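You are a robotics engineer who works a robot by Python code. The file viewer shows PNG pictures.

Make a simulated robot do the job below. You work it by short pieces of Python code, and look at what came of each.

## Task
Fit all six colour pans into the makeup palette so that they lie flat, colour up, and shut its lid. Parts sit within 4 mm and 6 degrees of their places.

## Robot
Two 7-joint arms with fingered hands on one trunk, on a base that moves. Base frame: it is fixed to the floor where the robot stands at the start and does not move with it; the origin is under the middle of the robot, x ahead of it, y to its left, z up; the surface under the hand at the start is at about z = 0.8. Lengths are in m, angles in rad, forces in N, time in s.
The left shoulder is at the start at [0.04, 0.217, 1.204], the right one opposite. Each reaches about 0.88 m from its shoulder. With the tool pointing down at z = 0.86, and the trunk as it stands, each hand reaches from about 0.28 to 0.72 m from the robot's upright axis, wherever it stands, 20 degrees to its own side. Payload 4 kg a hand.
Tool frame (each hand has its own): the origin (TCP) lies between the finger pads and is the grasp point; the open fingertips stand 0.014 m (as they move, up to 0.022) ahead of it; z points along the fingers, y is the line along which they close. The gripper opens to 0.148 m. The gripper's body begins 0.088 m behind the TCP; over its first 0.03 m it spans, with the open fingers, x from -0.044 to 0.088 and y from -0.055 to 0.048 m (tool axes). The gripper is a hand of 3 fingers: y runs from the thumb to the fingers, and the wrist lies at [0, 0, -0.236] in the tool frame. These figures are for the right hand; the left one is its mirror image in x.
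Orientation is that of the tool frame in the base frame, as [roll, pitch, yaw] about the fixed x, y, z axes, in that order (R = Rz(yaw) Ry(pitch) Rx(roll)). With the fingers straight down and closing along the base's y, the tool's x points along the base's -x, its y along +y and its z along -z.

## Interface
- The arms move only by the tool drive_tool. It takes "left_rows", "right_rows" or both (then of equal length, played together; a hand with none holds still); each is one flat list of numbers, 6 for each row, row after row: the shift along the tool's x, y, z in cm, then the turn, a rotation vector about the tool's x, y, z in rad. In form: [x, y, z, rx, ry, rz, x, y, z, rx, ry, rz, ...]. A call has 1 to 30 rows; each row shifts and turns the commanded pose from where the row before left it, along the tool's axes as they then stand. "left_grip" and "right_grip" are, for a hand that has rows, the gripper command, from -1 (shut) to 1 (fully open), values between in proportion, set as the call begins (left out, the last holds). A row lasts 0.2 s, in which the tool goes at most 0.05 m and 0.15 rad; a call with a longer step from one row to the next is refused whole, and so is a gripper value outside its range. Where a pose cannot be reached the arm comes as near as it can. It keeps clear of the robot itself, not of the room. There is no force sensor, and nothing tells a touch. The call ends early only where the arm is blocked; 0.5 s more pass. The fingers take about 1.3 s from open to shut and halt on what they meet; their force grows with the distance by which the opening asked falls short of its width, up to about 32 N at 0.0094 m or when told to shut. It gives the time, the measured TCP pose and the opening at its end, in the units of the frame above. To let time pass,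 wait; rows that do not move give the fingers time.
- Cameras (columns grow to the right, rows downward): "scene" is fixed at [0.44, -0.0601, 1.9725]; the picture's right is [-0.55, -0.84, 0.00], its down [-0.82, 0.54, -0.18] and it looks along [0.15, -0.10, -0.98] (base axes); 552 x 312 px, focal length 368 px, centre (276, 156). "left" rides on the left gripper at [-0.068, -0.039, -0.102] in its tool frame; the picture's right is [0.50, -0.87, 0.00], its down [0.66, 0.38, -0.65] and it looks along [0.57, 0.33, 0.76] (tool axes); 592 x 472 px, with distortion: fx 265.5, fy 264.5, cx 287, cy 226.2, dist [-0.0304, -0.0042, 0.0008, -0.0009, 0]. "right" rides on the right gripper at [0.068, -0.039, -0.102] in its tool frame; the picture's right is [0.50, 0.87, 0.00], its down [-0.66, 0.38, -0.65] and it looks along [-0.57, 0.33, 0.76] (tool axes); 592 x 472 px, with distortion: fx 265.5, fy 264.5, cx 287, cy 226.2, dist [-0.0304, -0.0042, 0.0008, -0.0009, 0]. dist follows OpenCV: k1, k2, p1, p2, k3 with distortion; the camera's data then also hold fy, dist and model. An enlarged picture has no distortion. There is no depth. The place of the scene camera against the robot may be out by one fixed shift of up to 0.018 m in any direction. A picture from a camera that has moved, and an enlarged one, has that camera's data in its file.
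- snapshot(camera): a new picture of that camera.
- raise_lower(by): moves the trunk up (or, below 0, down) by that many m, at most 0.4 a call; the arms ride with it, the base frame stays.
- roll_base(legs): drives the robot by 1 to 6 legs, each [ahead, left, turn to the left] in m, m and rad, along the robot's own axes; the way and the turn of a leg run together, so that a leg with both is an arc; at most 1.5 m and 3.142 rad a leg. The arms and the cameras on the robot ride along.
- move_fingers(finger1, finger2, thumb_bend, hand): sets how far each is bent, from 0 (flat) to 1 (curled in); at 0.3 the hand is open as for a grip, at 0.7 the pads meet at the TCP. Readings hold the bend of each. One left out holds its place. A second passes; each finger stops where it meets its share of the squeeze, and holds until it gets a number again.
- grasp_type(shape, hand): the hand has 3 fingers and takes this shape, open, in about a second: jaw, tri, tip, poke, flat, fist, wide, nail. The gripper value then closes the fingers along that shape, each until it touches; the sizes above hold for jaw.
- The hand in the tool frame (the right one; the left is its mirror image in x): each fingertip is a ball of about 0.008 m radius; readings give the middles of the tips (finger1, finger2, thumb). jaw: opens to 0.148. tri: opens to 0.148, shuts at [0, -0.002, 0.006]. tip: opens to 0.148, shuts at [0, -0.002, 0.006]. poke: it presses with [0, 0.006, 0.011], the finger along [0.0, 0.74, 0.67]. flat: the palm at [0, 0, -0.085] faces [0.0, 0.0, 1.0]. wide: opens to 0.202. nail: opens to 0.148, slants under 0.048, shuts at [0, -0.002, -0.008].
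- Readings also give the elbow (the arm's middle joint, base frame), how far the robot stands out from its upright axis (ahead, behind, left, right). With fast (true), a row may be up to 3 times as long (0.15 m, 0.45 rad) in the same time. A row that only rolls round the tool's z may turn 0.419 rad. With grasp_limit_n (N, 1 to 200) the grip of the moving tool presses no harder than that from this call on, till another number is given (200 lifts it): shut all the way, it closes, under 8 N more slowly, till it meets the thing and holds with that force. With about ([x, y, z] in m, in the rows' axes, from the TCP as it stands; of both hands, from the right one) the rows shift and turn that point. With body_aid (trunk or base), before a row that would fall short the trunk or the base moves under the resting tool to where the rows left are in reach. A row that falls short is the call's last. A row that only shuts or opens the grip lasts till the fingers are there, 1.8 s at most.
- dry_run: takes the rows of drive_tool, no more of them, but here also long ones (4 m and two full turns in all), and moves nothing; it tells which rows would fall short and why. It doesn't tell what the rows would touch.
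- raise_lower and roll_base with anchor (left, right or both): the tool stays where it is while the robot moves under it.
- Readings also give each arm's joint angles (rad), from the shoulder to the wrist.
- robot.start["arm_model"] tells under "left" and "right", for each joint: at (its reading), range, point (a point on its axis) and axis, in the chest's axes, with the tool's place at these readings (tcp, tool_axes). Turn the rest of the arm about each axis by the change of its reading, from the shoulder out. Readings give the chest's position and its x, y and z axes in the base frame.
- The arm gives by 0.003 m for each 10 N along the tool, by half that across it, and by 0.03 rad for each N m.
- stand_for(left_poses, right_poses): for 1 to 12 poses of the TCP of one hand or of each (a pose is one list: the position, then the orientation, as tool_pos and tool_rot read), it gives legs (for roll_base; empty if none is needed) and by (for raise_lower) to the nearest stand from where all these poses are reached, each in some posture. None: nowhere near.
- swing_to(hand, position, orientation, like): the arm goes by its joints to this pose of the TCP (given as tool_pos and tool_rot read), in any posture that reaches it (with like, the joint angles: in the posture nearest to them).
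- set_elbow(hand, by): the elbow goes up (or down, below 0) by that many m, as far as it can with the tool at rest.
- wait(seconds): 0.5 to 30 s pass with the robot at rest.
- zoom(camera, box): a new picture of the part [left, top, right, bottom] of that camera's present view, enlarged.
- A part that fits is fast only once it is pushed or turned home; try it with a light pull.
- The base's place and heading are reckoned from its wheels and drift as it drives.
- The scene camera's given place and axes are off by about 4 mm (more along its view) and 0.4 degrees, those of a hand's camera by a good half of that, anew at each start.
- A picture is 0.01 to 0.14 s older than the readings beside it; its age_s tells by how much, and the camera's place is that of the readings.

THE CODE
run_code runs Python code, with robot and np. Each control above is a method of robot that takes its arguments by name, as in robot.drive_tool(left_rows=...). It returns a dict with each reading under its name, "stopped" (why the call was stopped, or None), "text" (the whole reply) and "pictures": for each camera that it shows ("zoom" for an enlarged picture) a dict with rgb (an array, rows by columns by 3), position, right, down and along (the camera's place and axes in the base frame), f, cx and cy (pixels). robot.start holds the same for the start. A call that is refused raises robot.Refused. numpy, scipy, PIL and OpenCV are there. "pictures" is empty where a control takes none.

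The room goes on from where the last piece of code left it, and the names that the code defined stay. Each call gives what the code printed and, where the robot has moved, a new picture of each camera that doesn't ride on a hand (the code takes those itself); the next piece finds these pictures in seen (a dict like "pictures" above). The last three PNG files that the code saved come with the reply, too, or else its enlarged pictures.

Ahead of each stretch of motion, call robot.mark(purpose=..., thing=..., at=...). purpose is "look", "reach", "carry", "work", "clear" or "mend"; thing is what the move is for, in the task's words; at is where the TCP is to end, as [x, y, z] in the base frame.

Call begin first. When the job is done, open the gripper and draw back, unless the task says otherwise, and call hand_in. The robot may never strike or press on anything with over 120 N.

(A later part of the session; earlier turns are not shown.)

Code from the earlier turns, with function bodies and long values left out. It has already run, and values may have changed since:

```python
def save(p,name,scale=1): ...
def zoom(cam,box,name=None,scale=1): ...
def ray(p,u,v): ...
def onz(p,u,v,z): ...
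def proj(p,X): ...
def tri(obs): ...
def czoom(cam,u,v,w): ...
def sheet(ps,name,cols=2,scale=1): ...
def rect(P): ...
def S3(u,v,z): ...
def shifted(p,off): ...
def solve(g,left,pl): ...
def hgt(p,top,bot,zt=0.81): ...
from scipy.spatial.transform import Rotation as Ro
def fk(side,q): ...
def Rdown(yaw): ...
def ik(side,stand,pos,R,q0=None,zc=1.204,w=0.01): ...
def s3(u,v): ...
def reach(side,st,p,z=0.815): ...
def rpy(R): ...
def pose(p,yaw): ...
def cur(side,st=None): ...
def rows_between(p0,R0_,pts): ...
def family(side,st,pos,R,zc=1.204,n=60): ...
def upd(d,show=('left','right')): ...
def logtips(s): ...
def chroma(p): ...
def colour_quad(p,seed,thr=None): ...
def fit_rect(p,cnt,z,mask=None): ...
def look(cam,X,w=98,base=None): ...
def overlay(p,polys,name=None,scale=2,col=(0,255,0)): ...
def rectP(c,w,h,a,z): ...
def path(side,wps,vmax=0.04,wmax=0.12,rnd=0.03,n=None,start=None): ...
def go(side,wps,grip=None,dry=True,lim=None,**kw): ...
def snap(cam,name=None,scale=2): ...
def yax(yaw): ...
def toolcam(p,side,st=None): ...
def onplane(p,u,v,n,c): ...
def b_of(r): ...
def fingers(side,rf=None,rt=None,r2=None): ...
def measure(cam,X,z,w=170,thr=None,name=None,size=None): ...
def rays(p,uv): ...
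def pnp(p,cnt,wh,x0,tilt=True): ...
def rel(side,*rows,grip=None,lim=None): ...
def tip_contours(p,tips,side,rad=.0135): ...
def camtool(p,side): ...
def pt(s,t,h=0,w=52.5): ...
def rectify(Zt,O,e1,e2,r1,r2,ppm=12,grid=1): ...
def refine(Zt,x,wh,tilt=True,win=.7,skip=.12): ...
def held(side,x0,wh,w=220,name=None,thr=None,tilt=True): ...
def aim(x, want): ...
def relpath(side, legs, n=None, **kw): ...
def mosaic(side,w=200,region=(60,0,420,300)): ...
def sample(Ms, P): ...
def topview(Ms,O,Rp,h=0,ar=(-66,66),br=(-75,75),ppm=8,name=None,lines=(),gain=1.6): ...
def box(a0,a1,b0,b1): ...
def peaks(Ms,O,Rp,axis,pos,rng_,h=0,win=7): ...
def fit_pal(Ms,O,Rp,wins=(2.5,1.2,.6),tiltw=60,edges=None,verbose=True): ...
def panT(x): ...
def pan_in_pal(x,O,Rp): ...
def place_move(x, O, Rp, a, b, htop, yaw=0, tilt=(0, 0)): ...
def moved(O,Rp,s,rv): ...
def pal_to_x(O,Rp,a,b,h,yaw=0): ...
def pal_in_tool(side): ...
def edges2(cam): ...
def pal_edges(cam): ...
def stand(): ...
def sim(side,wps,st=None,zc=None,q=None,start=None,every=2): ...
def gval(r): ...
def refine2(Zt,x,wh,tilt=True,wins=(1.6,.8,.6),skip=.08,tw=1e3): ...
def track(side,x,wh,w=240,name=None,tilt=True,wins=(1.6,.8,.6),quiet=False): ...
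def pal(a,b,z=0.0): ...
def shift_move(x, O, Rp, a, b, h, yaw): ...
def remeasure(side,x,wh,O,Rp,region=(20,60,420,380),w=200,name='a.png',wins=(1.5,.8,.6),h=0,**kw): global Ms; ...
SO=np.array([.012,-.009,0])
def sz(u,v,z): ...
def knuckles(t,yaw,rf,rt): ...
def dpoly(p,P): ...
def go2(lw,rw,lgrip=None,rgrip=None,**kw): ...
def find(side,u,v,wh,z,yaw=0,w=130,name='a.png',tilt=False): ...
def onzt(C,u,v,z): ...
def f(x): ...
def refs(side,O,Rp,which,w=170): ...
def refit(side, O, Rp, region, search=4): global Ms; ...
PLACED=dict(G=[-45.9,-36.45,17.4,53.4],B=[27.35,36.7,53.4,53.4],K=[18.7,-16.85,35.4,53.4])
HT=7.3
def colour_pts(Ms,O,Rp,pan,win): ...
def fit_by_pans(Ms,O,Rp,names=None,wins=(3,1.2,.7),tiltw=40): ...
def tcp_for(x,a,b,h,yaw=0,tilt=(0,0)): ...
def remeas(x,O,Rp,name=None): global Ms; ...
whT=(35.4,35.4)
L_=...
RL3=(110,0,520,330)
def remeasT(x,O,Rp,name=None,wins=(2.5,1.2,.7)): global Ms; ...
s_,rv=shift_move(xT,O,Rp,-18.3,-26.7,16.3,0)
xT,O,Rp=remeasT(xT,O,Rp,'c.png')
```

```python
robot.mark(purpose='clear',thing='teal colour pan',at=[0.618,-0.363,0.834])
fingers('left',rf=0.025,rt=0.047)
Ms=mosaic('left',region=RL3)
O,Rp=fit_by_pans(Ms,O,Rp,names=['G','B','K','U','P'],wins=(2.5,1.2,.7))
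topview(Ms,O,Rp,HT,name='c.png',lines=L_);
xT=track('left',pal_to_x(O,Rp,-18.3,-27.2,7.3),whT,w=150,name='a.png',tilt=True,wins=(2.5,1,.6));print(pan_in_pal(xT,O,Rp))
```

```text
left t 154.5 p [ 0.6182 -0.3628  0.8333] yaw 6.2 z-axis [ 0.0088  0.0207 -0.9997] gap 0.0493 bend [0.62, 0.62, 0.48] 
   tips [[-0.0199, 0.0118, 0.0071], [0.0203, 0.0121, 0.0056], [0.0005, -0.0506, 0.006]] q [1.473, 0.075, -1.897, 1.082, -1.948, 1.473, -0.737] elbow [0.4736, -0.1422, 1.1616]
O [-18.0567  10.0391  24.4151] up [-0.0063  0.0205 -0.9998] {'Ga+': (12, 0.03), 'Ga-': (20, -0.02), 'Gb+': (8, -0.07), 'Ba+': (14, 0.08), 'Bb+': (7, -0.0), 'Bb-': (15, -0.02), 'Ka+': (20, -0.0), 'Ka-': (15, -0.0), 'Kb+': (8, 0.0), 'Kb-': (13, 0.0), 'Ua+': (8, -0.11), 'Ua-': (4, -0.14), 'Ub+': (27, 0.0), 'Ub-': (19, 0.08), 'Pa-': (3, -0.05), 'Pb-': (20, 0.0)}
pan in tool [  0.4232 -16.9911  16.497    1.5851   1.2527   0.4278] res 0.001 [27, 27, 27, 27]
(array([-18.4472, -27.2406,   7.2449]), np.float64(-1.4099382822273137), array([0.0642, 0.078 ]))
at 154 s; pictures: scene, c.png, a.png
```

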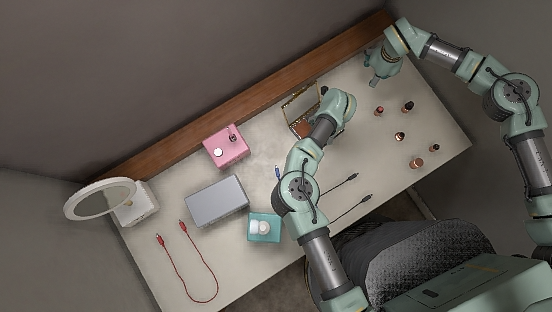

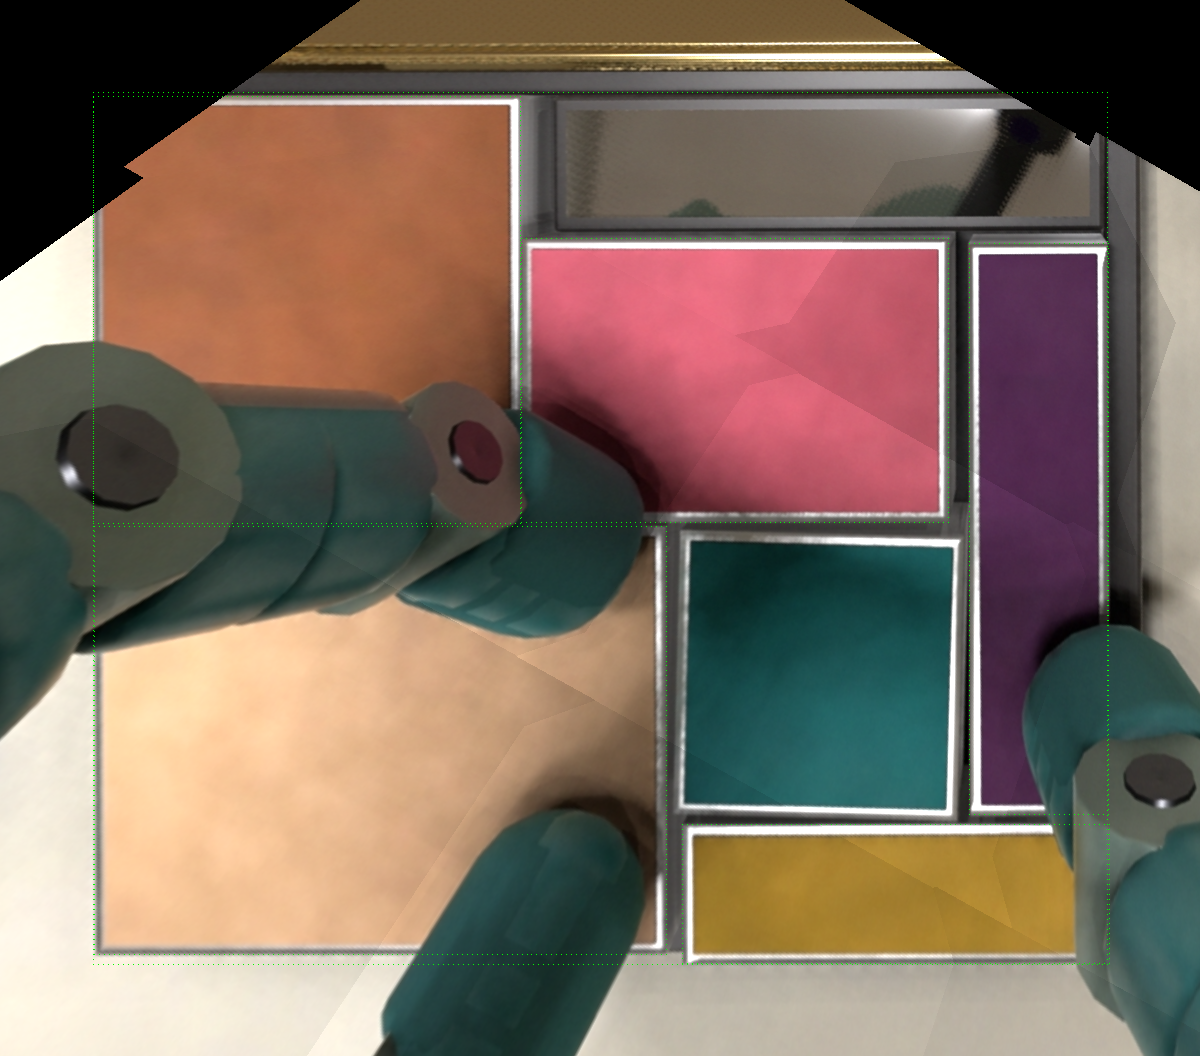

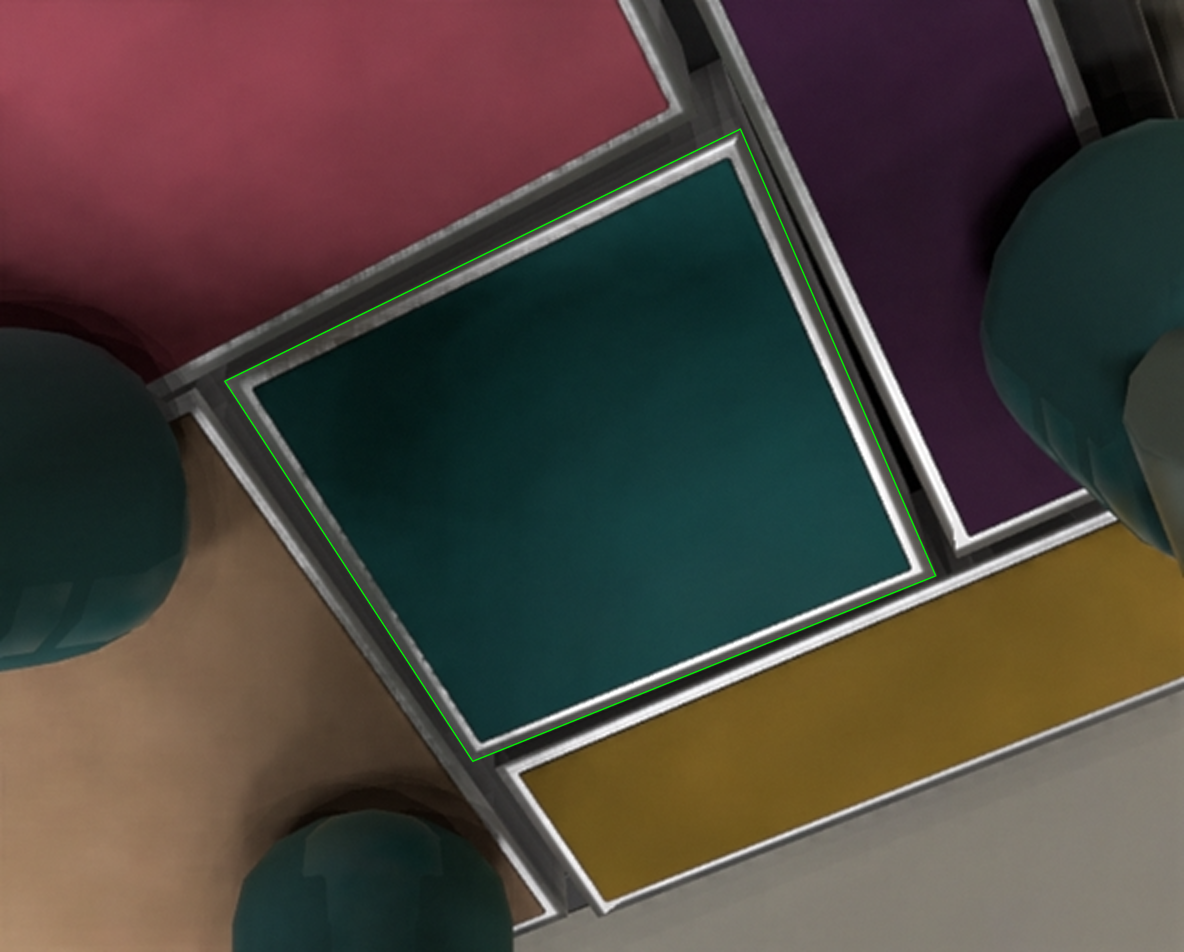

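```python
PLACED['T']=[-18.45,-27.24,35.4,35.4,1]
t,R=cur('left');Opal=t+R@O/1000;Rpal=R@Rp;print(Opal,Rpal)
Rpal=Ro.from_euler('z',np.arctan2(Rpal[1,0],Rpal[0,0])).as_matrix()
def lidP(s,n,b,th): # s along the lid from the hinge, n outward, mm
    th=np.radians(th);return Opal+Rpal@np.array([59-s*np.cos(th)+n*np.sin(th),b,0.5+s*np.sin(th)+n*np.cos(th)])/1000
Zs=look('scene',[0.72,-0.33,0.87],110);save(Zs,'a.png',2)
r_=snap('right','r.png',2)
print(proj(r_,np.array([lidP(118,0,-68,109),lidP(0,0,-68,109),lidP(118,0,68,109)])))
Zr=czoom('right',150,290,220);save(Zr,'b.png',2)
```

```text
[ 0.6353 -0.3504  0.8093] [[ 0.9944 -0.1055 -0.0047]
 [ 0.1055  0.9944  0.0004]
 [ 0.0047 -0.0009  1.    ]]
[[ 74.9991 354.2106]
 [176.8531 255.1076]
 [ 87.8858 404.2803]]
at 154 s; pictures: a.png, r.png, b.png
```

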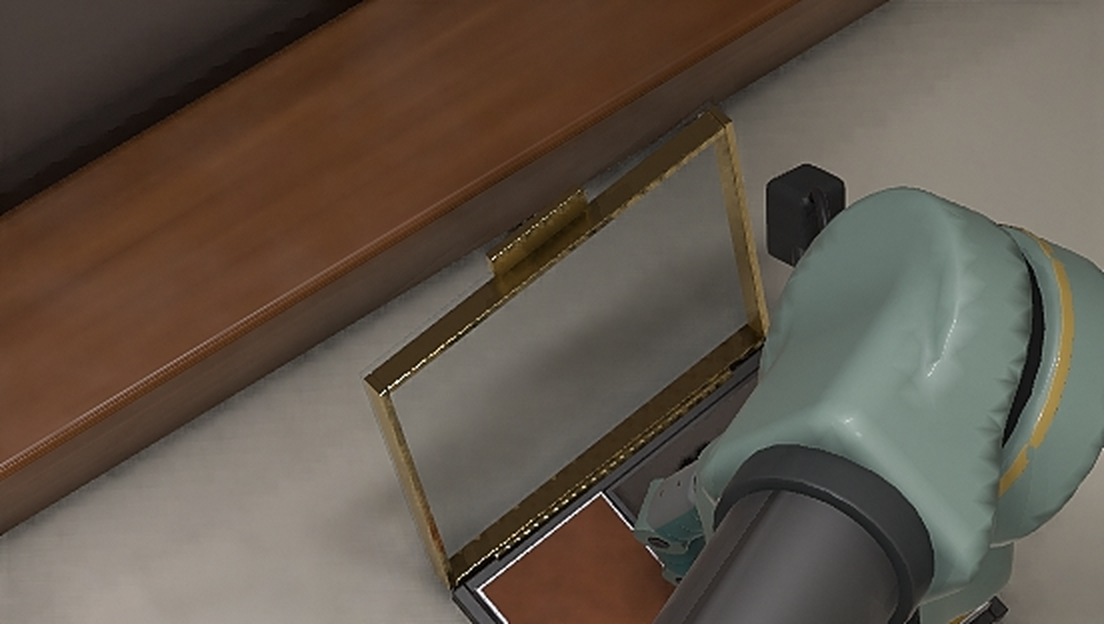

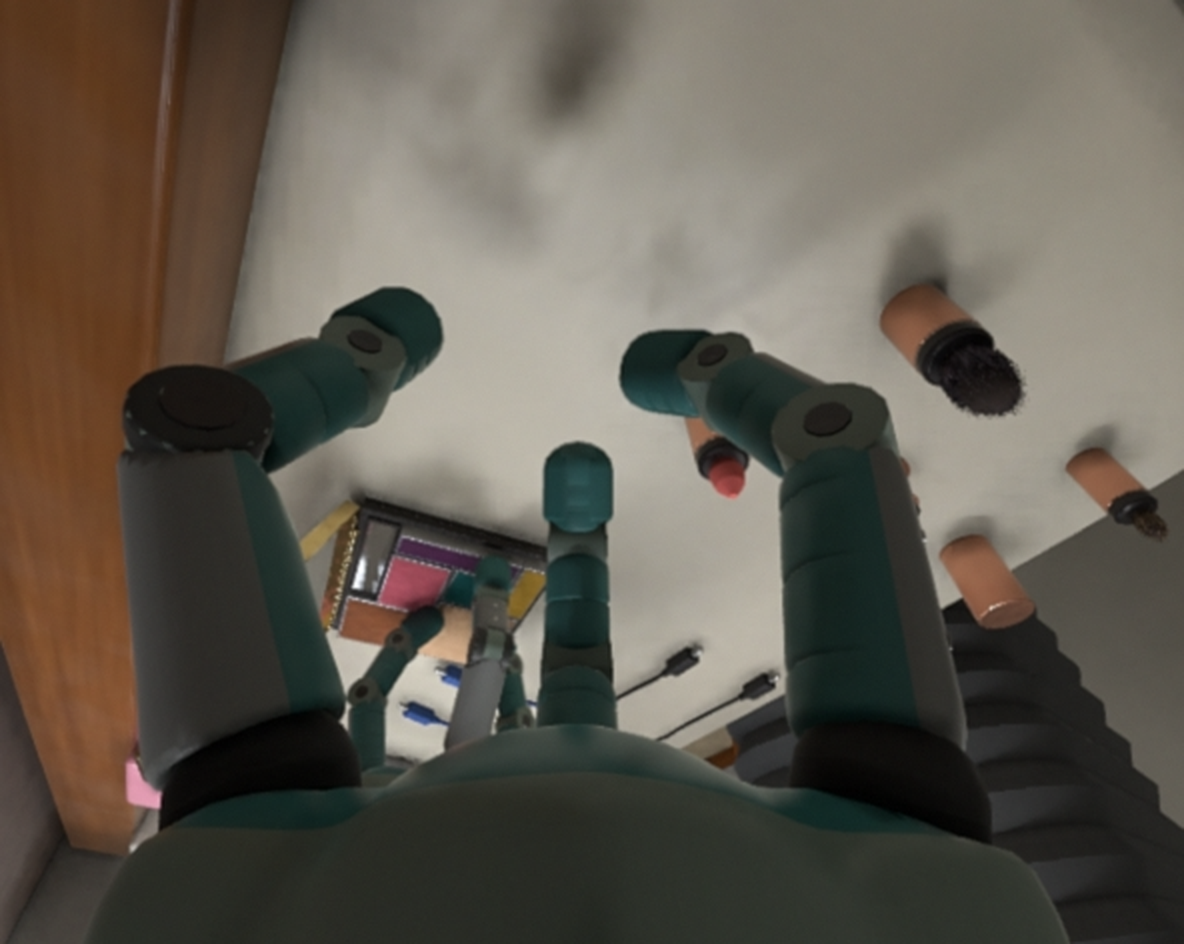

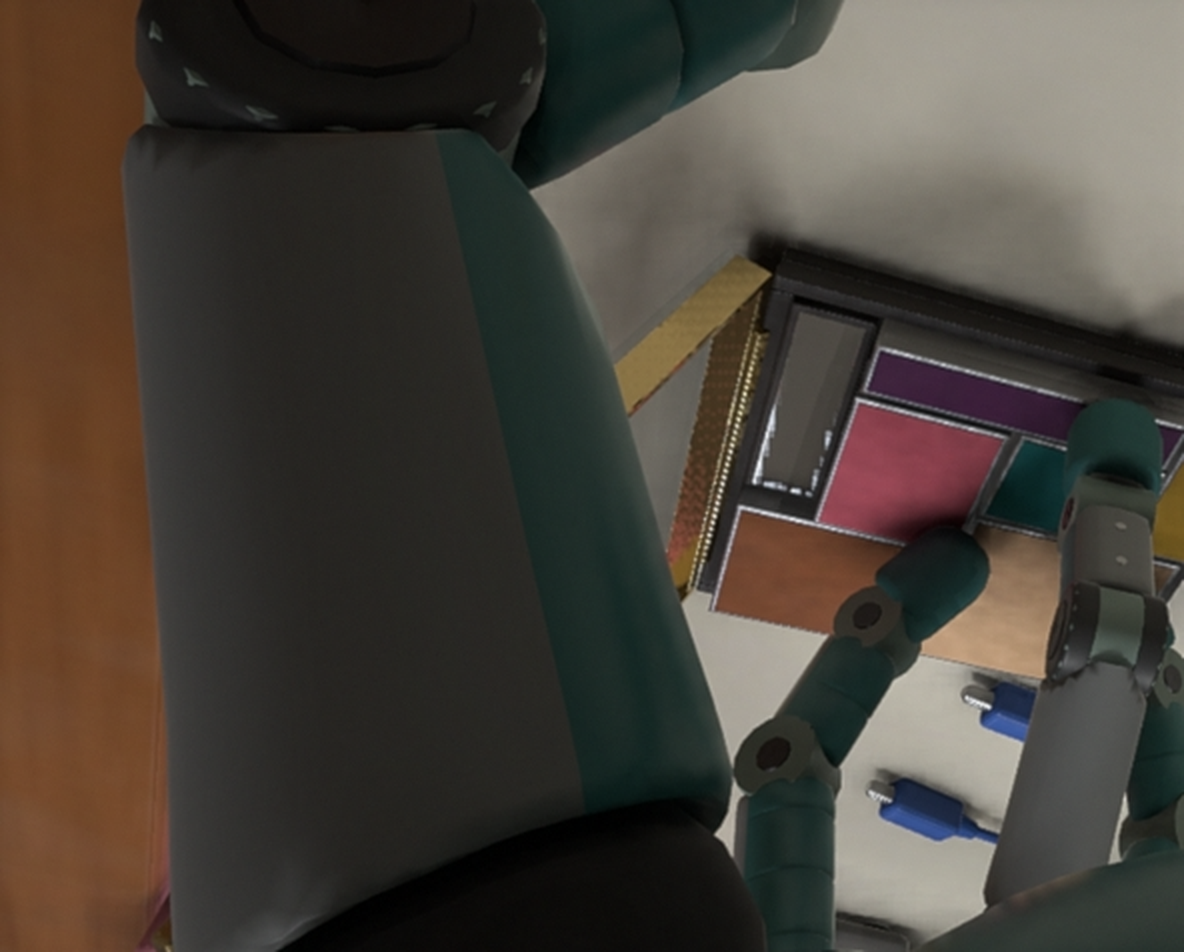

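```python
for u,v in((0,533),(440,265),(885,0)): print('board foot',onz(Zs,u/2,v/2,.801)+SO)
for z_ in(.86,.88,.9,.92):
    print(z_,'top front',onz(Zs,0/2,474/2,z_)+SO,onz(Zs,795/2,0,z_)+SO,'top back',onz(Zs,180/2,108/2,z_)+SO)
# scene offset at the palette, from its back-left top corner
print('corner scene',onz(Zs,453/2,590/2,.809),'model',lidP(0,0,68.1,0))
off_=lidP(0,0,68.1,0)-onz(Zs,453/2,590/2,.809);off_[2]=0;print(off_)
def lidpolys(th,off=np.zeros(3)):
    out=[[lidP(s,n,b,th)-off for s,b in((0,68),(118,68),(118,-68),(0,-68))] for n in(0,12)]
    out.append([lidP(s,9,b,th)-off for s,b in((118,19),(127,19),(127,-19),(118,-19))]);return out
overlay(Zs,lidpolys(109,off_),'a.png')
overlay(Zr,lidpolys(109),'b.png')
```

```text
board foot [ 0.7854 -0.1619  0.801 ]
board foot [ 0.7835 -0.3338  0.801 ]
board foot [ 0.7797 -0.5113  0.801 ]
0.86 top front [ 0.7848 -0.1674  0.86  ] [ 0.779  -0.4648  0.86  ] top back [ 0.8558 -0.28    0.86  ]
0.88 top front [ 0.7788 -0.1656  0.88  ] [ 0.7731 -0.4577  0.88  ] top back [ 0.8486 -0.2762  0.88  ]
0.9 top front [ 0.7728 -0.1639  0.9   ] [ 0.7672 -0.4506  0.9   ] top back [ 0.8413 -0.2724  0.9   ]
0.92 top front [ 0.7668 -0.1621  0.92  ] [ 0.7613 -0.4435  0.92  ] top back [ 0.8341 -0.2686  0.92  ]
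corner scene [ 0.6745 -0.2654  0.809 ] model [ 0.6868 -0.2764  0.8098]
[ 0.0123 -0.011   0.    ]
at 154 s; pictures: a.png, b.png
```

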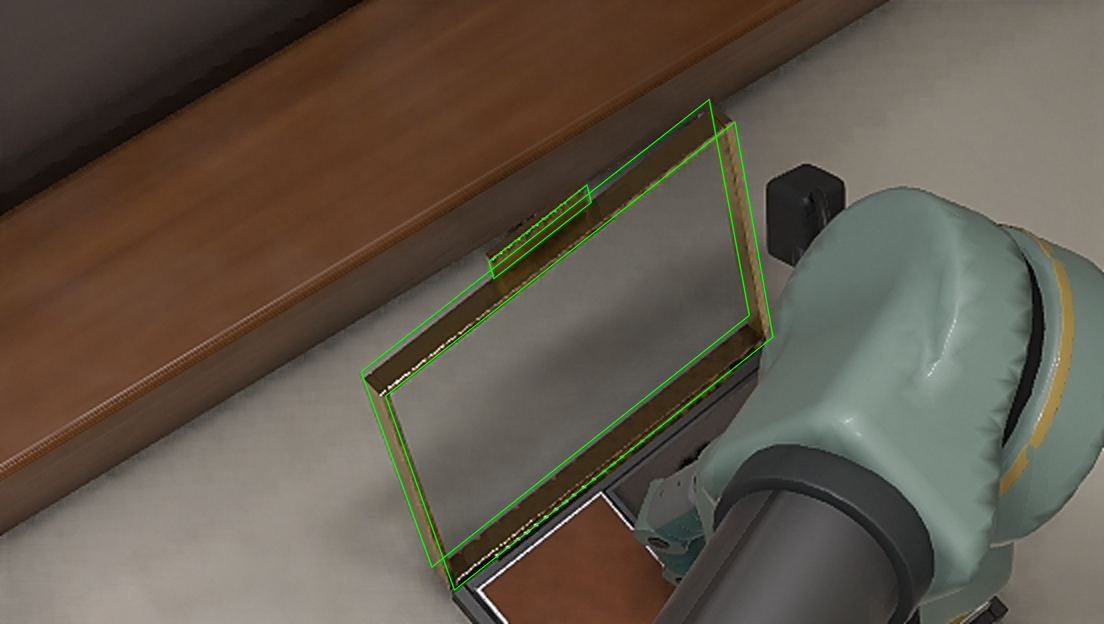

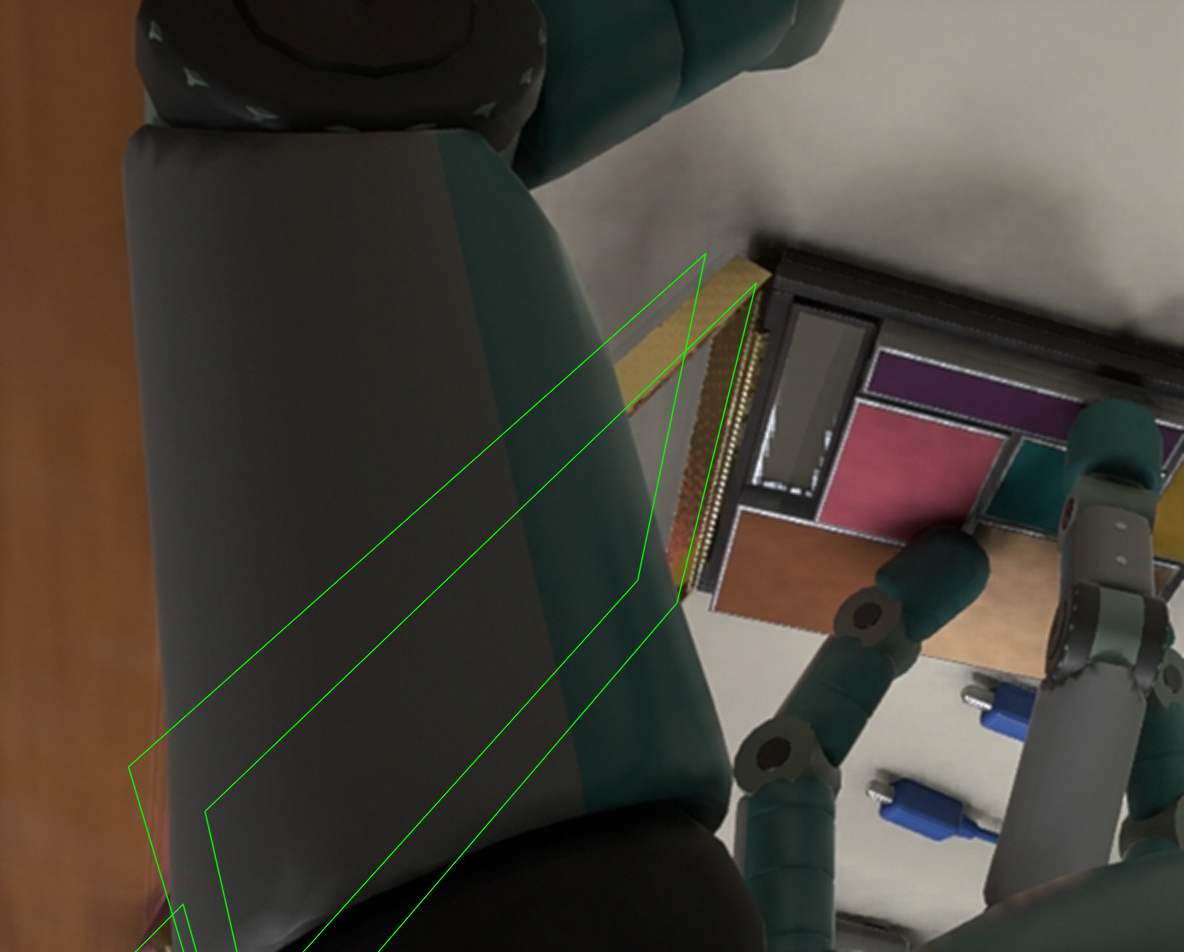

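```python
def Rh(phi,psi=-90): return Rpal@Ro.from_euler('y',-phi,degrees=True).as_matrix()@Rdown(np.radians(psi))
TIPF=np.array([0,.012,.0075])
def fpose(s,n,th,phi):
    R=Rh(phi);return lidP(s,n,0,th)-R@TIPF,R
def palp(a,b,h): return Opal+Rpal@np.array([a,b,h])/1000
wpA=[(palp(-16,-9,62),Rh(2,-12)),(palp(30,-3,135),Rh(14,-66)),(palp(124,0,141)-Rh(22)@TIPF,Rh(22)),fpose(105,35,109,22)]
q=sim('left',wpA)
rows,pts=path('left',wpA,vmax=0.035,wmax=0.13,rnd=0.015);print(len(pts),robot.dry_run(left_rows=rows)['text'][:300])
# clearance of a simple hand model to the lid
def handpts(p,R):
    out=[]
    for e,r_,k in(((.866,.5),.0235,.052),((-.866,.5),.0235,.052),((0,-1),.0506,.062)):
        for a_,b_ in(((r_,.0075),(k,-.04)),((k,-.04),(.045,-.09))):
            for s in np.linspace(0,1,6):
                rr,zz=np.array(a_)*(1-s)+np.array(b_)*s;out.append(([e[0]*rr,e[1]*rr,zz],.009))
    out.append(([-.068,-.039,-.102],.024));out.append(([0,0,-.12],.05))
    return [(p+R@np.array(c),r_) for c,r_ in out]
def lid_dist(P,th):
    v=Rpal.T@(P-Opal)*1000-[59,0,.5];th=np.radians(th)
    s=-v[0]*np.cos(th)+v[2]*np.sin(th);n=v[0]*np.sin(th)+v[2]*np.cos(th)
    d=lambda s0,s1,n0,n1,b: np.linalg.norm([max(s0-s,0,s-s1),max(n0-n,0,n-n1),max(abs(v[1])-b,0)])
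    return min(d(0,118,0,12,68),d(118,127,6,9,19))
print([round(min(lid_dist(c,109)-r_*1000 for c,r_ in handpts(p,R)),1) for p,R in [cur('left')]+pts])
arc=[fpose(105,20,th,np.interp(th,[0,109],[6,22])) for th in (109,100,90,80,70,60,50,40,30,20,10,0)]
sim('left',arc,q=q,start=wpA[-1])
for th,(p,R) in zip((109,100,90,80,70,60,50,40,30,20,10,0),arc):
    H=handpts(p,R);print(th,[round(min(lid_dist(c,th)-r_*1000 for c,r_ in H[i:j]),1) for i,j in((0,1),(1,12),(24,36),(36,38))],round(H[24][0][2],3))
```

```text
[ 0.619 -0.362  0.844] elbow [ 0.479 -0.139  1.168] [ 1.49  0.08 -1.9   1.1  -1.94  1.48 -0.8 ] 0.0
[ 0.624 -0.36   0.877] elbow [ 0.481 -0.13   1.195] [ 1.56  0.11 -1.91  1.17 -1.92  1.48 -1.  ] 0.0
[ 0.635 -0.357  0.895] elbow [ 0.481 -0.132  1.211] [ 1.61  0.1  -1.94  1.18 -1.93  1.48 -1.21] 0.0
[ 0.646 -0.355  0.913] elbow [ 0.481 -0.13   1.227] [ 1.66  0.11 -1.96  1.2  -1.93  1.46 -1.41] 0.0
[ 0.657 -0.352  0.931] elbow [ 0.48  -0.126  1.243] [ 1.7   0.12 -1.98  1.23 -1.93  1.43 -1.61] 0.0
[ 0.678 -0.348  0.945] elbow [ 0.479 -0.126  1.252] [ 1.73  0.12 -2.    1.21 -1.93  1.4  -1.84] 0.0
[ 0.72  -0.342  0.95 ] elbow [ 0.479 -0.138  1.247] [ 1.71  0.08 -2.03  1.07 -1.93  1.34 -2.13] 0.0
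[ 0.746 -0.339  0.92 ] elbow [ 0.479 -0.15   1.219] [ 1.64  0.05 -2.05  0.94 -1.94  1.26 -2.29] 0.0
[ 0.747 -0.339  0.9  ] elbow [ 0.479 -0.153  1.205] [ 1.6   0.04 -2.06  0.91 -1.95  1.23 -2.28] 0.0
15 every row is in reach
left fingertips at the last pose, as now bent (base frame): [[0.763, -0.357, 0.897], [0.759, -0.317, 0.898], [0.703, -0.344, 0.875]]
[np.float64(26.6), np.float64(33.6), np.float64(49.0), np.float64(47.8), np.float64(45.9), np.float64(45.1), np.float64(45.5), np.float64(45.3), np.float64(44.1), np.float64(42.8), np.float64(34.7), np.float64(20.0), np.float64(11.3), np.float64(13.9), np.float64(7.7), np.float64(3.2)]
[ 0.73  -0.34   0.906] elbow [ 0.48  -0.142  1.218] [ 1.64  0.07 -2.06  1.03 -1.98  1.25 -2.2 ] 0.0
[ 0.661 -0.348  0.918] elbow [ 0.48  -0.121  1.245] [ 1.71  0.13 -2.05  1.31 -1.97  1.32 -2.06] 0.0
[ 0.6   -0.354  0.884] elbow [ 0.482 -0.115  1.23 ] [ 1.67  0.14 -2.04  1.46 -1.98  1.33 -1.94] 0.0
[ 0.577 -0.357  0.836] elbow [ 0.482 -0.119  1.195] [ 1.57  0.13 -2.05  1.43 -1.97  1.29 -1.93] 0.0
109 [np.float64(-1.2), np.float64(-5.3), np.float64(18.2), np.float64(52.9)] 0.879
100 [np.float64(-1.2), np.float64(-3.6), np.float64(24.8), np.float64(52.1)] 0.888
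90 [np.float64(-1.2), np.float64(-1.7), np.float64(30.1), np.float64(52.3)] 0.894
80 [np.float64(-1.2), np.float64(0.3), np.float64(33.0), np.float64(53.8)] 0.898
70 [np.float64(-1.2), np.float64(2.2), np.float64(33.5), np.float64(56.3)] 0.898
60 [np.float64(-1.2), np.float64(4.0), np.float64(31.6), np.float64(59.2)] 0.895
50 [np.float64(-1.2), np.float64(5.6), np.float64(30.0), np.float64(63.0)] 0.889
40 [np.float64(-1.2), np.float64(6.9), np.float64(29.9), np.float64(67.4)] 0.88
30 [np.float64(-1.2), np.float64(7.9), np.float64(27.9), np.float64(72.2)] 0.868
20 [np.float64(-1.1), np.float64(8.6), np.float64(27.6), np.float64(77.1)] 0.855
10 [np.float64(-1.1), np.float64(8.8), np.float64(29.0), np.float64(81.3)] 0.84
0 [np.float64(-1.0), np.float64(8.7), np.float64(31.5), np.float64(84.1)] 0.823
at 154 s; pictures: scene
```

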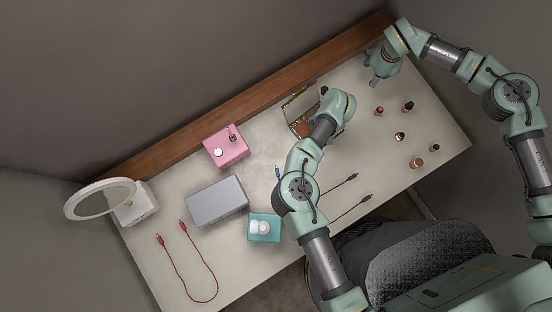

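```python
robot.mark(purpose='reach',thing='palette lid',at=[float(v) for v in wpA[-1][0]])
go('left',wpA,vmax=0.035,wmax=0.13,rnd=0.015)
l=snap('left');overlay(l,lidpolys(109),'l.png')
Zs=look('scene',[0.70,-0.33,0.87],120);save(Zs,'a.png',2)
```

```text
left t 158.5 p [ 0.7472 -0.3397  0.8978] yaw -83.8 z-axis [ 0.3714  0.0381 -0.9277] gap 0.0513 bend [0.6, 0.6, 0.48] 
   tips [[-0.0228, 0.0121, 0.0064], [0.0234, 0.0136, 0.0058], [0.0, -0.0488, 0.005]] q [1.616, 0.045, -2.065, 0.934, -1.95, 1.222, -2.257] elbow [0.4776, -0.1487, 1.209]
at 159 s; pictures: scene, l.png, a.png
```

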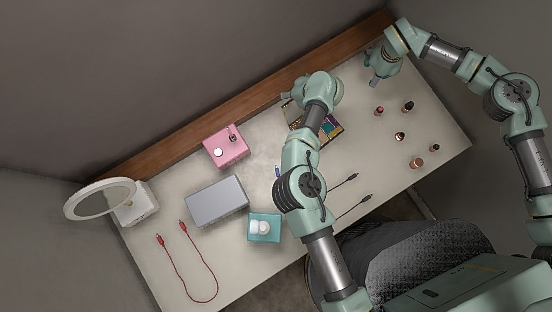

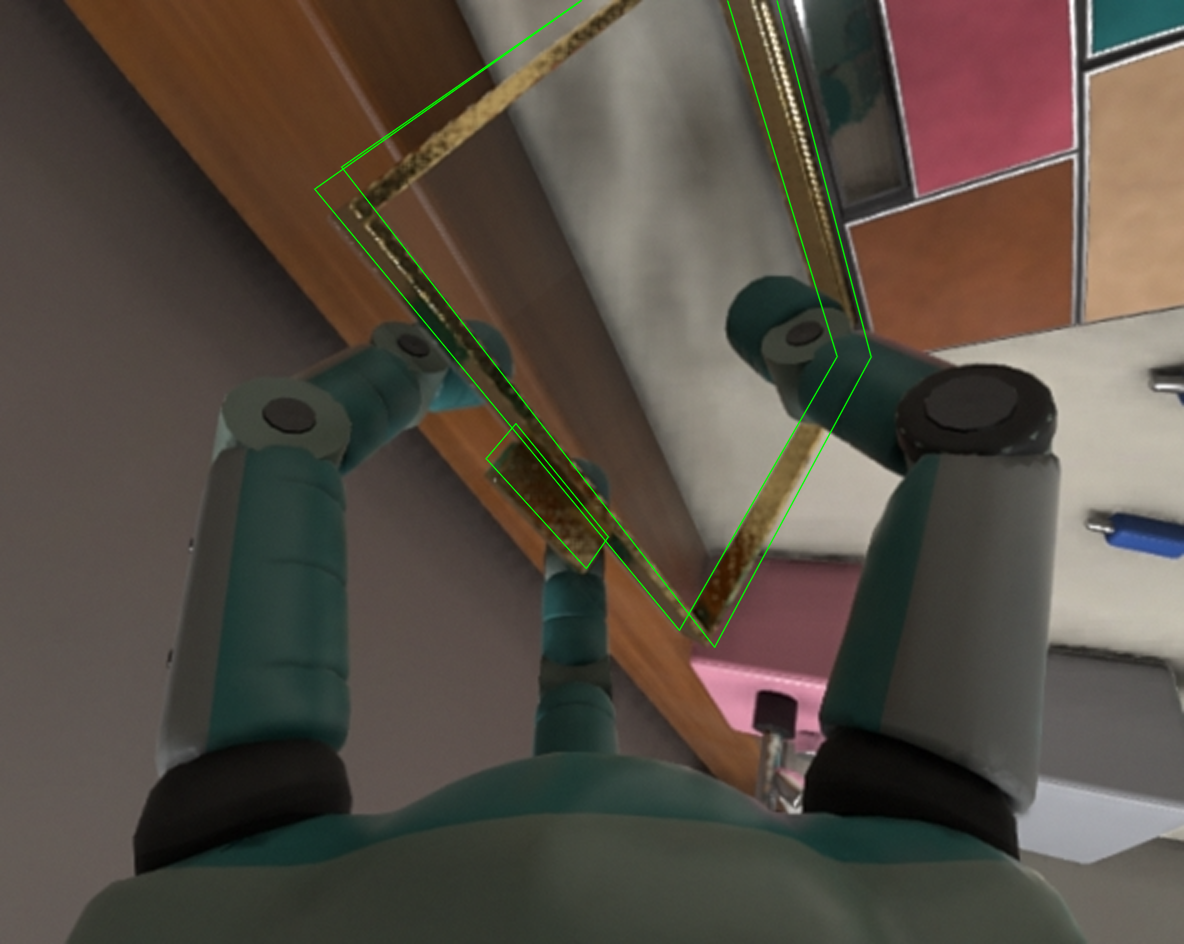

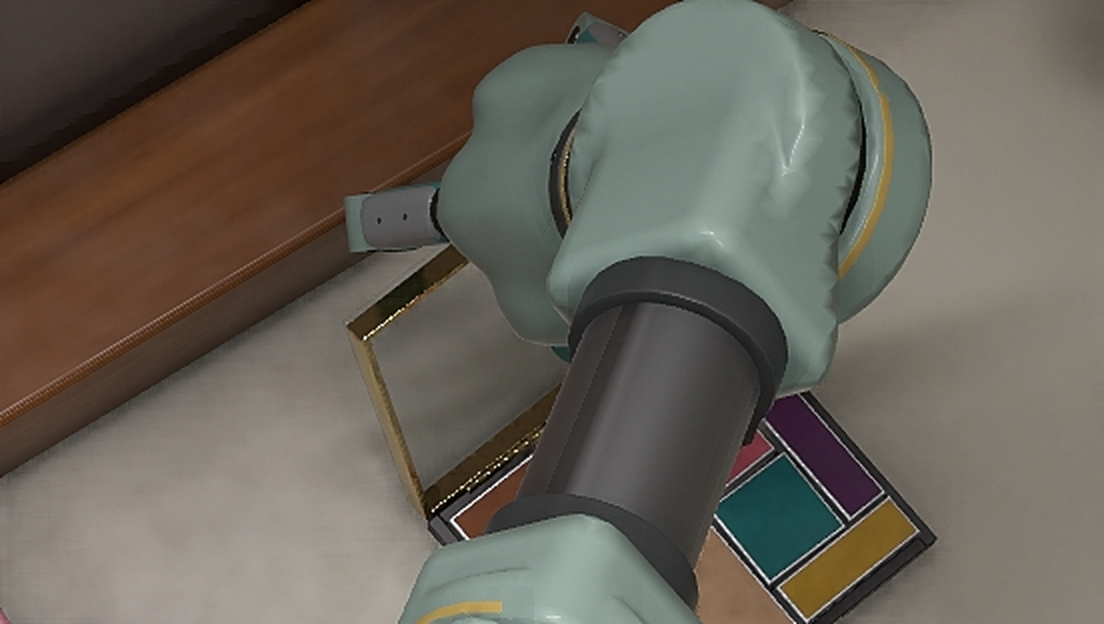

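```python
phi_of=lambda th: float(np.interp(th,[0,109],[6,22]))
w1=[fpose(105,n_,th,phi_of(th)) for th,n_ in ((107,26),(100,23),(90,21),(80,20),(70,20))]
robot.mark(purpose='work',thing='palette lid',at=[float(v) for v in w1[-1][0]])
go('left',w1,vmax=0.013,wmax=0.1,rnd=0.01)
l=snap('left');overlay(l,lidpolys(70),'l.png')
r_=snap('right');Zr=czoom('right',200,330,260);overlay(Zr,lidpolys(70),'b.png')
Zs=look('scene',[0.66,-0.33,0.85],120);overlay(Zs,lidpolys(70,off_)+[[palp(a,b,0)-off_ for a,b in((59,68),(-59,68),(-59,-68),(59,-68))]],'a.png')
```

```text
left t 160.8 p [ 0.6633 -0.346   0.9209] yaw -83.9 z-axis [ 0.2801  0.0299 -0.9595] gap 0.0513 bend [0.6, 0.6, 0.48] 
   tips [[-0.0228, 0.0121, 0.0064], [0.0234, 0.0136, 0.0058], [0.0, -0.0488, 0.005]] q [1.733, 0.129, -2.065, 1.326, -1.962, 1.311, -2.04] elbow [0.4776, -0.1182, 1.2549]
at 161 s; pictures: scene, l.png, b.png, a.png
```

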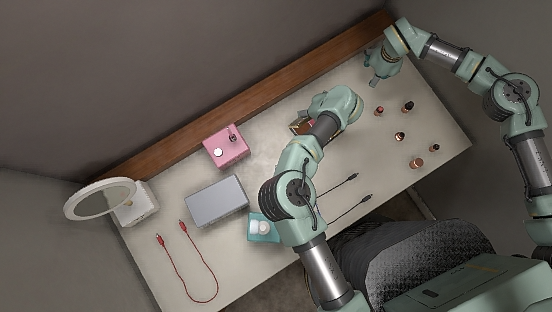

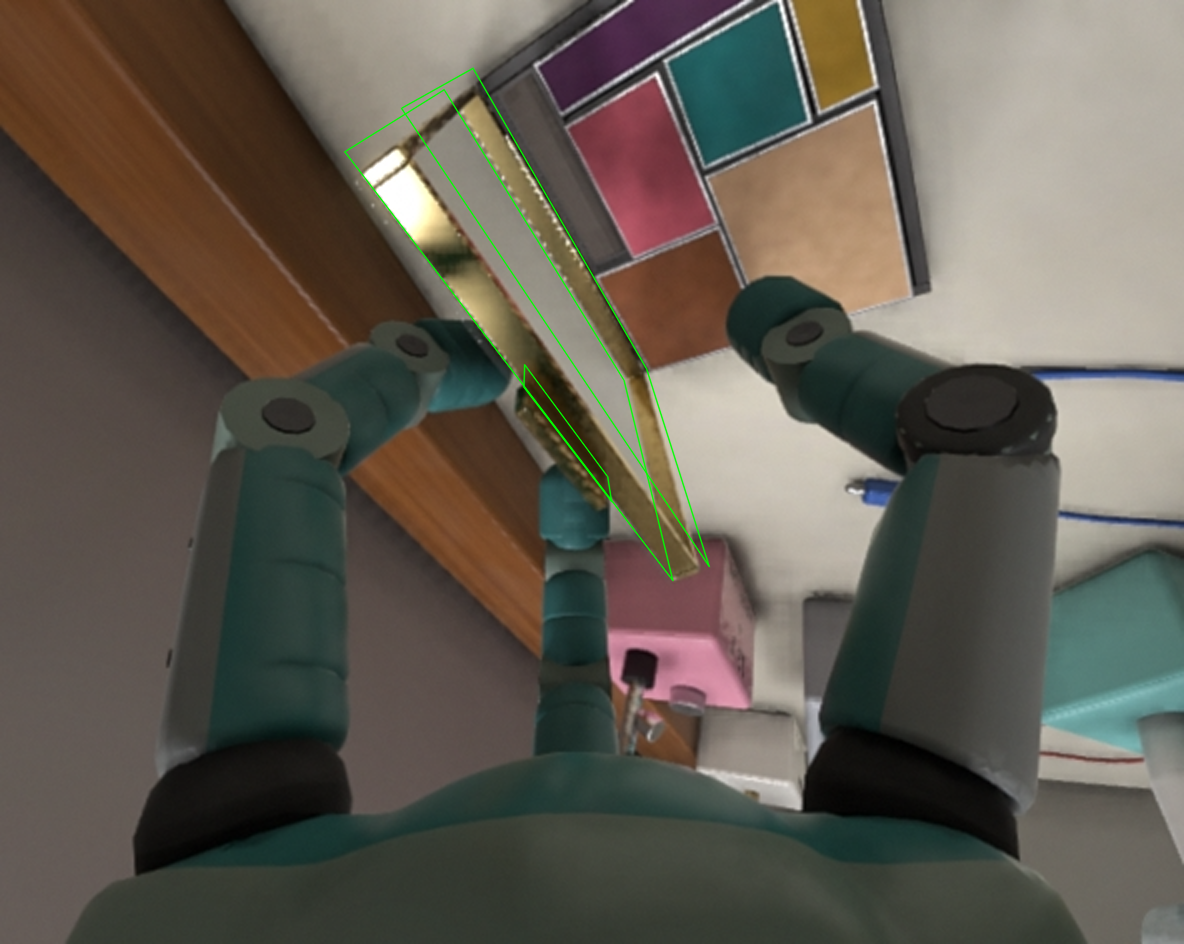

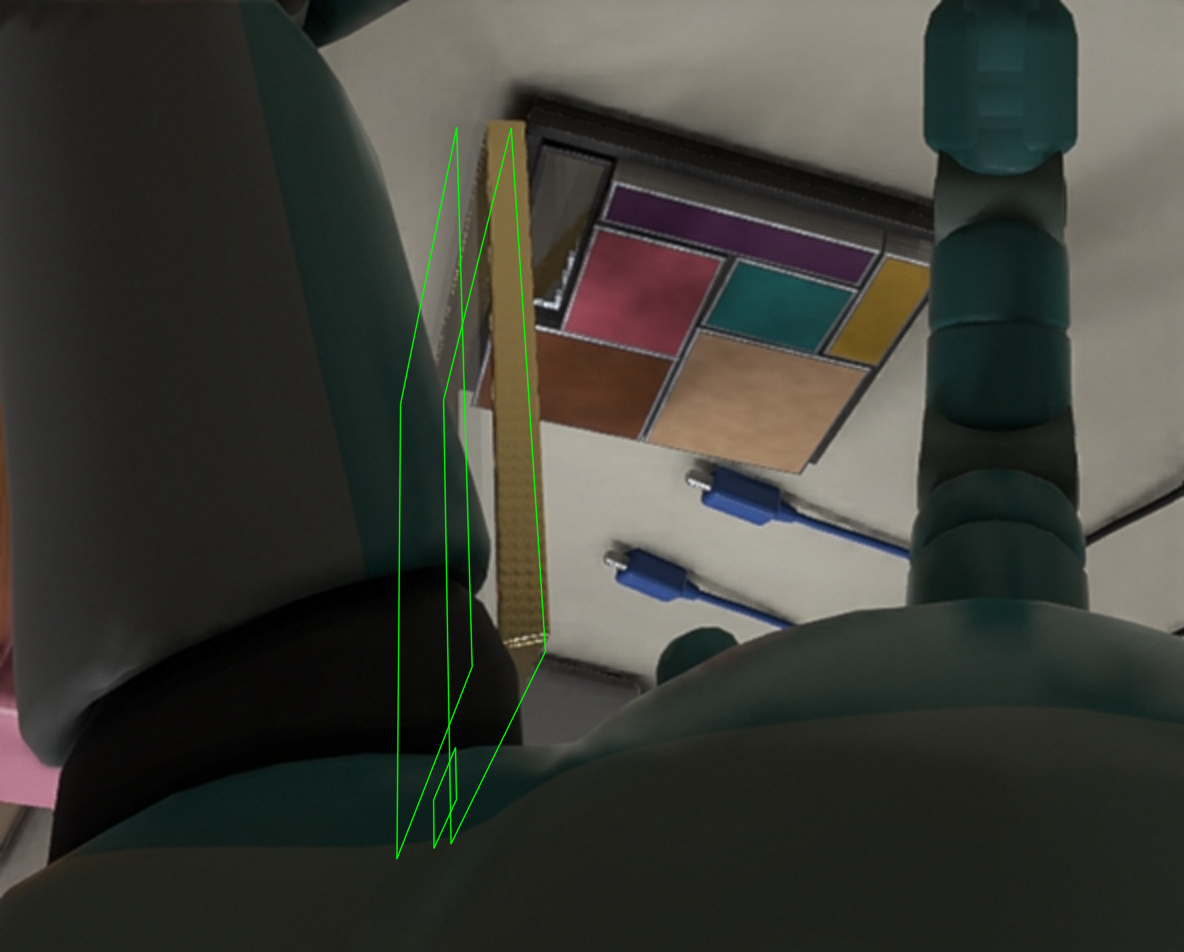

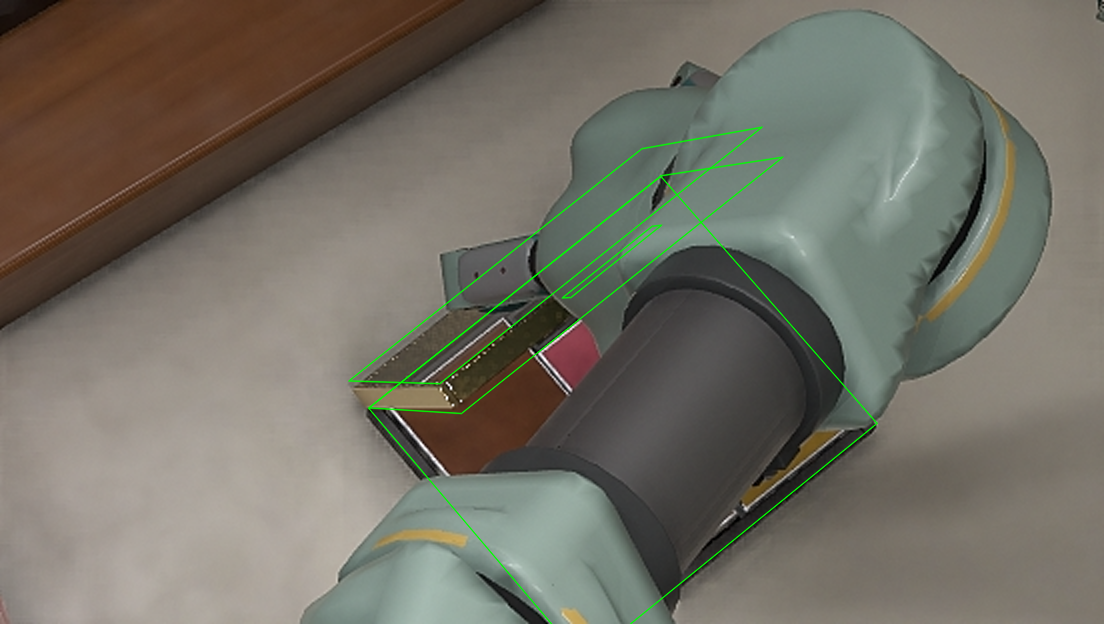

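```python
w2=[fpose(105,20,th,phi_of(th)) for th in (60,50,40,30,20,12,6)]
wEnd=fpose(105,20,0,6)
robot.mark(purpose='work',thing='palette lid',at=[float(v) for v in wEnd[0]])
rows,pts=path('left',w2,vmax=0.016,wmax=0.1,rnd=0.01)
rows2,pts2=path('left',[wEnd],n=3,start=pts[-1])
print(robot.dry_run(left_rows=rows+rows2)['text'][:200])
upd(robot.drive_tool(left_rows=rows+rows2),('left',))
l=snap('left');overlay(l,lidpolys(0),'l.png')
Zr=czoom('right',235,285,150);save(Zr,'b.png',2)
Zs=look('scene',[0.66,-0.33,0.85],120);overlay(Zs,[[palp(a,b,0)-off_ for a,b in((59,68),(-59,68),(-59,-68),(59,-68))]],'a.png')
```

```text
every row is in reach
left fingertips at the last pose, as now bent (base frame): [[0.593, -0.378, 0.832], [0.588, -0.333, 0.832], [0.529, -0.362, 0.825]]
left t 164.1 p [ 0.5757 -0.3562  0.8366] yaw -84.0 z-axis [ 0.0972  0.0072 -0.9952] gap 0.0513 bend [0.6, 0.6, 0.48] 
   tips [[-0.0228, 0.0121, 0.0064], [0.0234, 0.0136, 0.0058], [0.0, -0.0488, 0.005]] q [1.559, 0.136, -2.04, 1.433, -1.99, 1.293, -1.929] elbow [0.4769, -0.115, 1.1959]
at 164 s; pictures: scene, l.png, b.png, a.png
```

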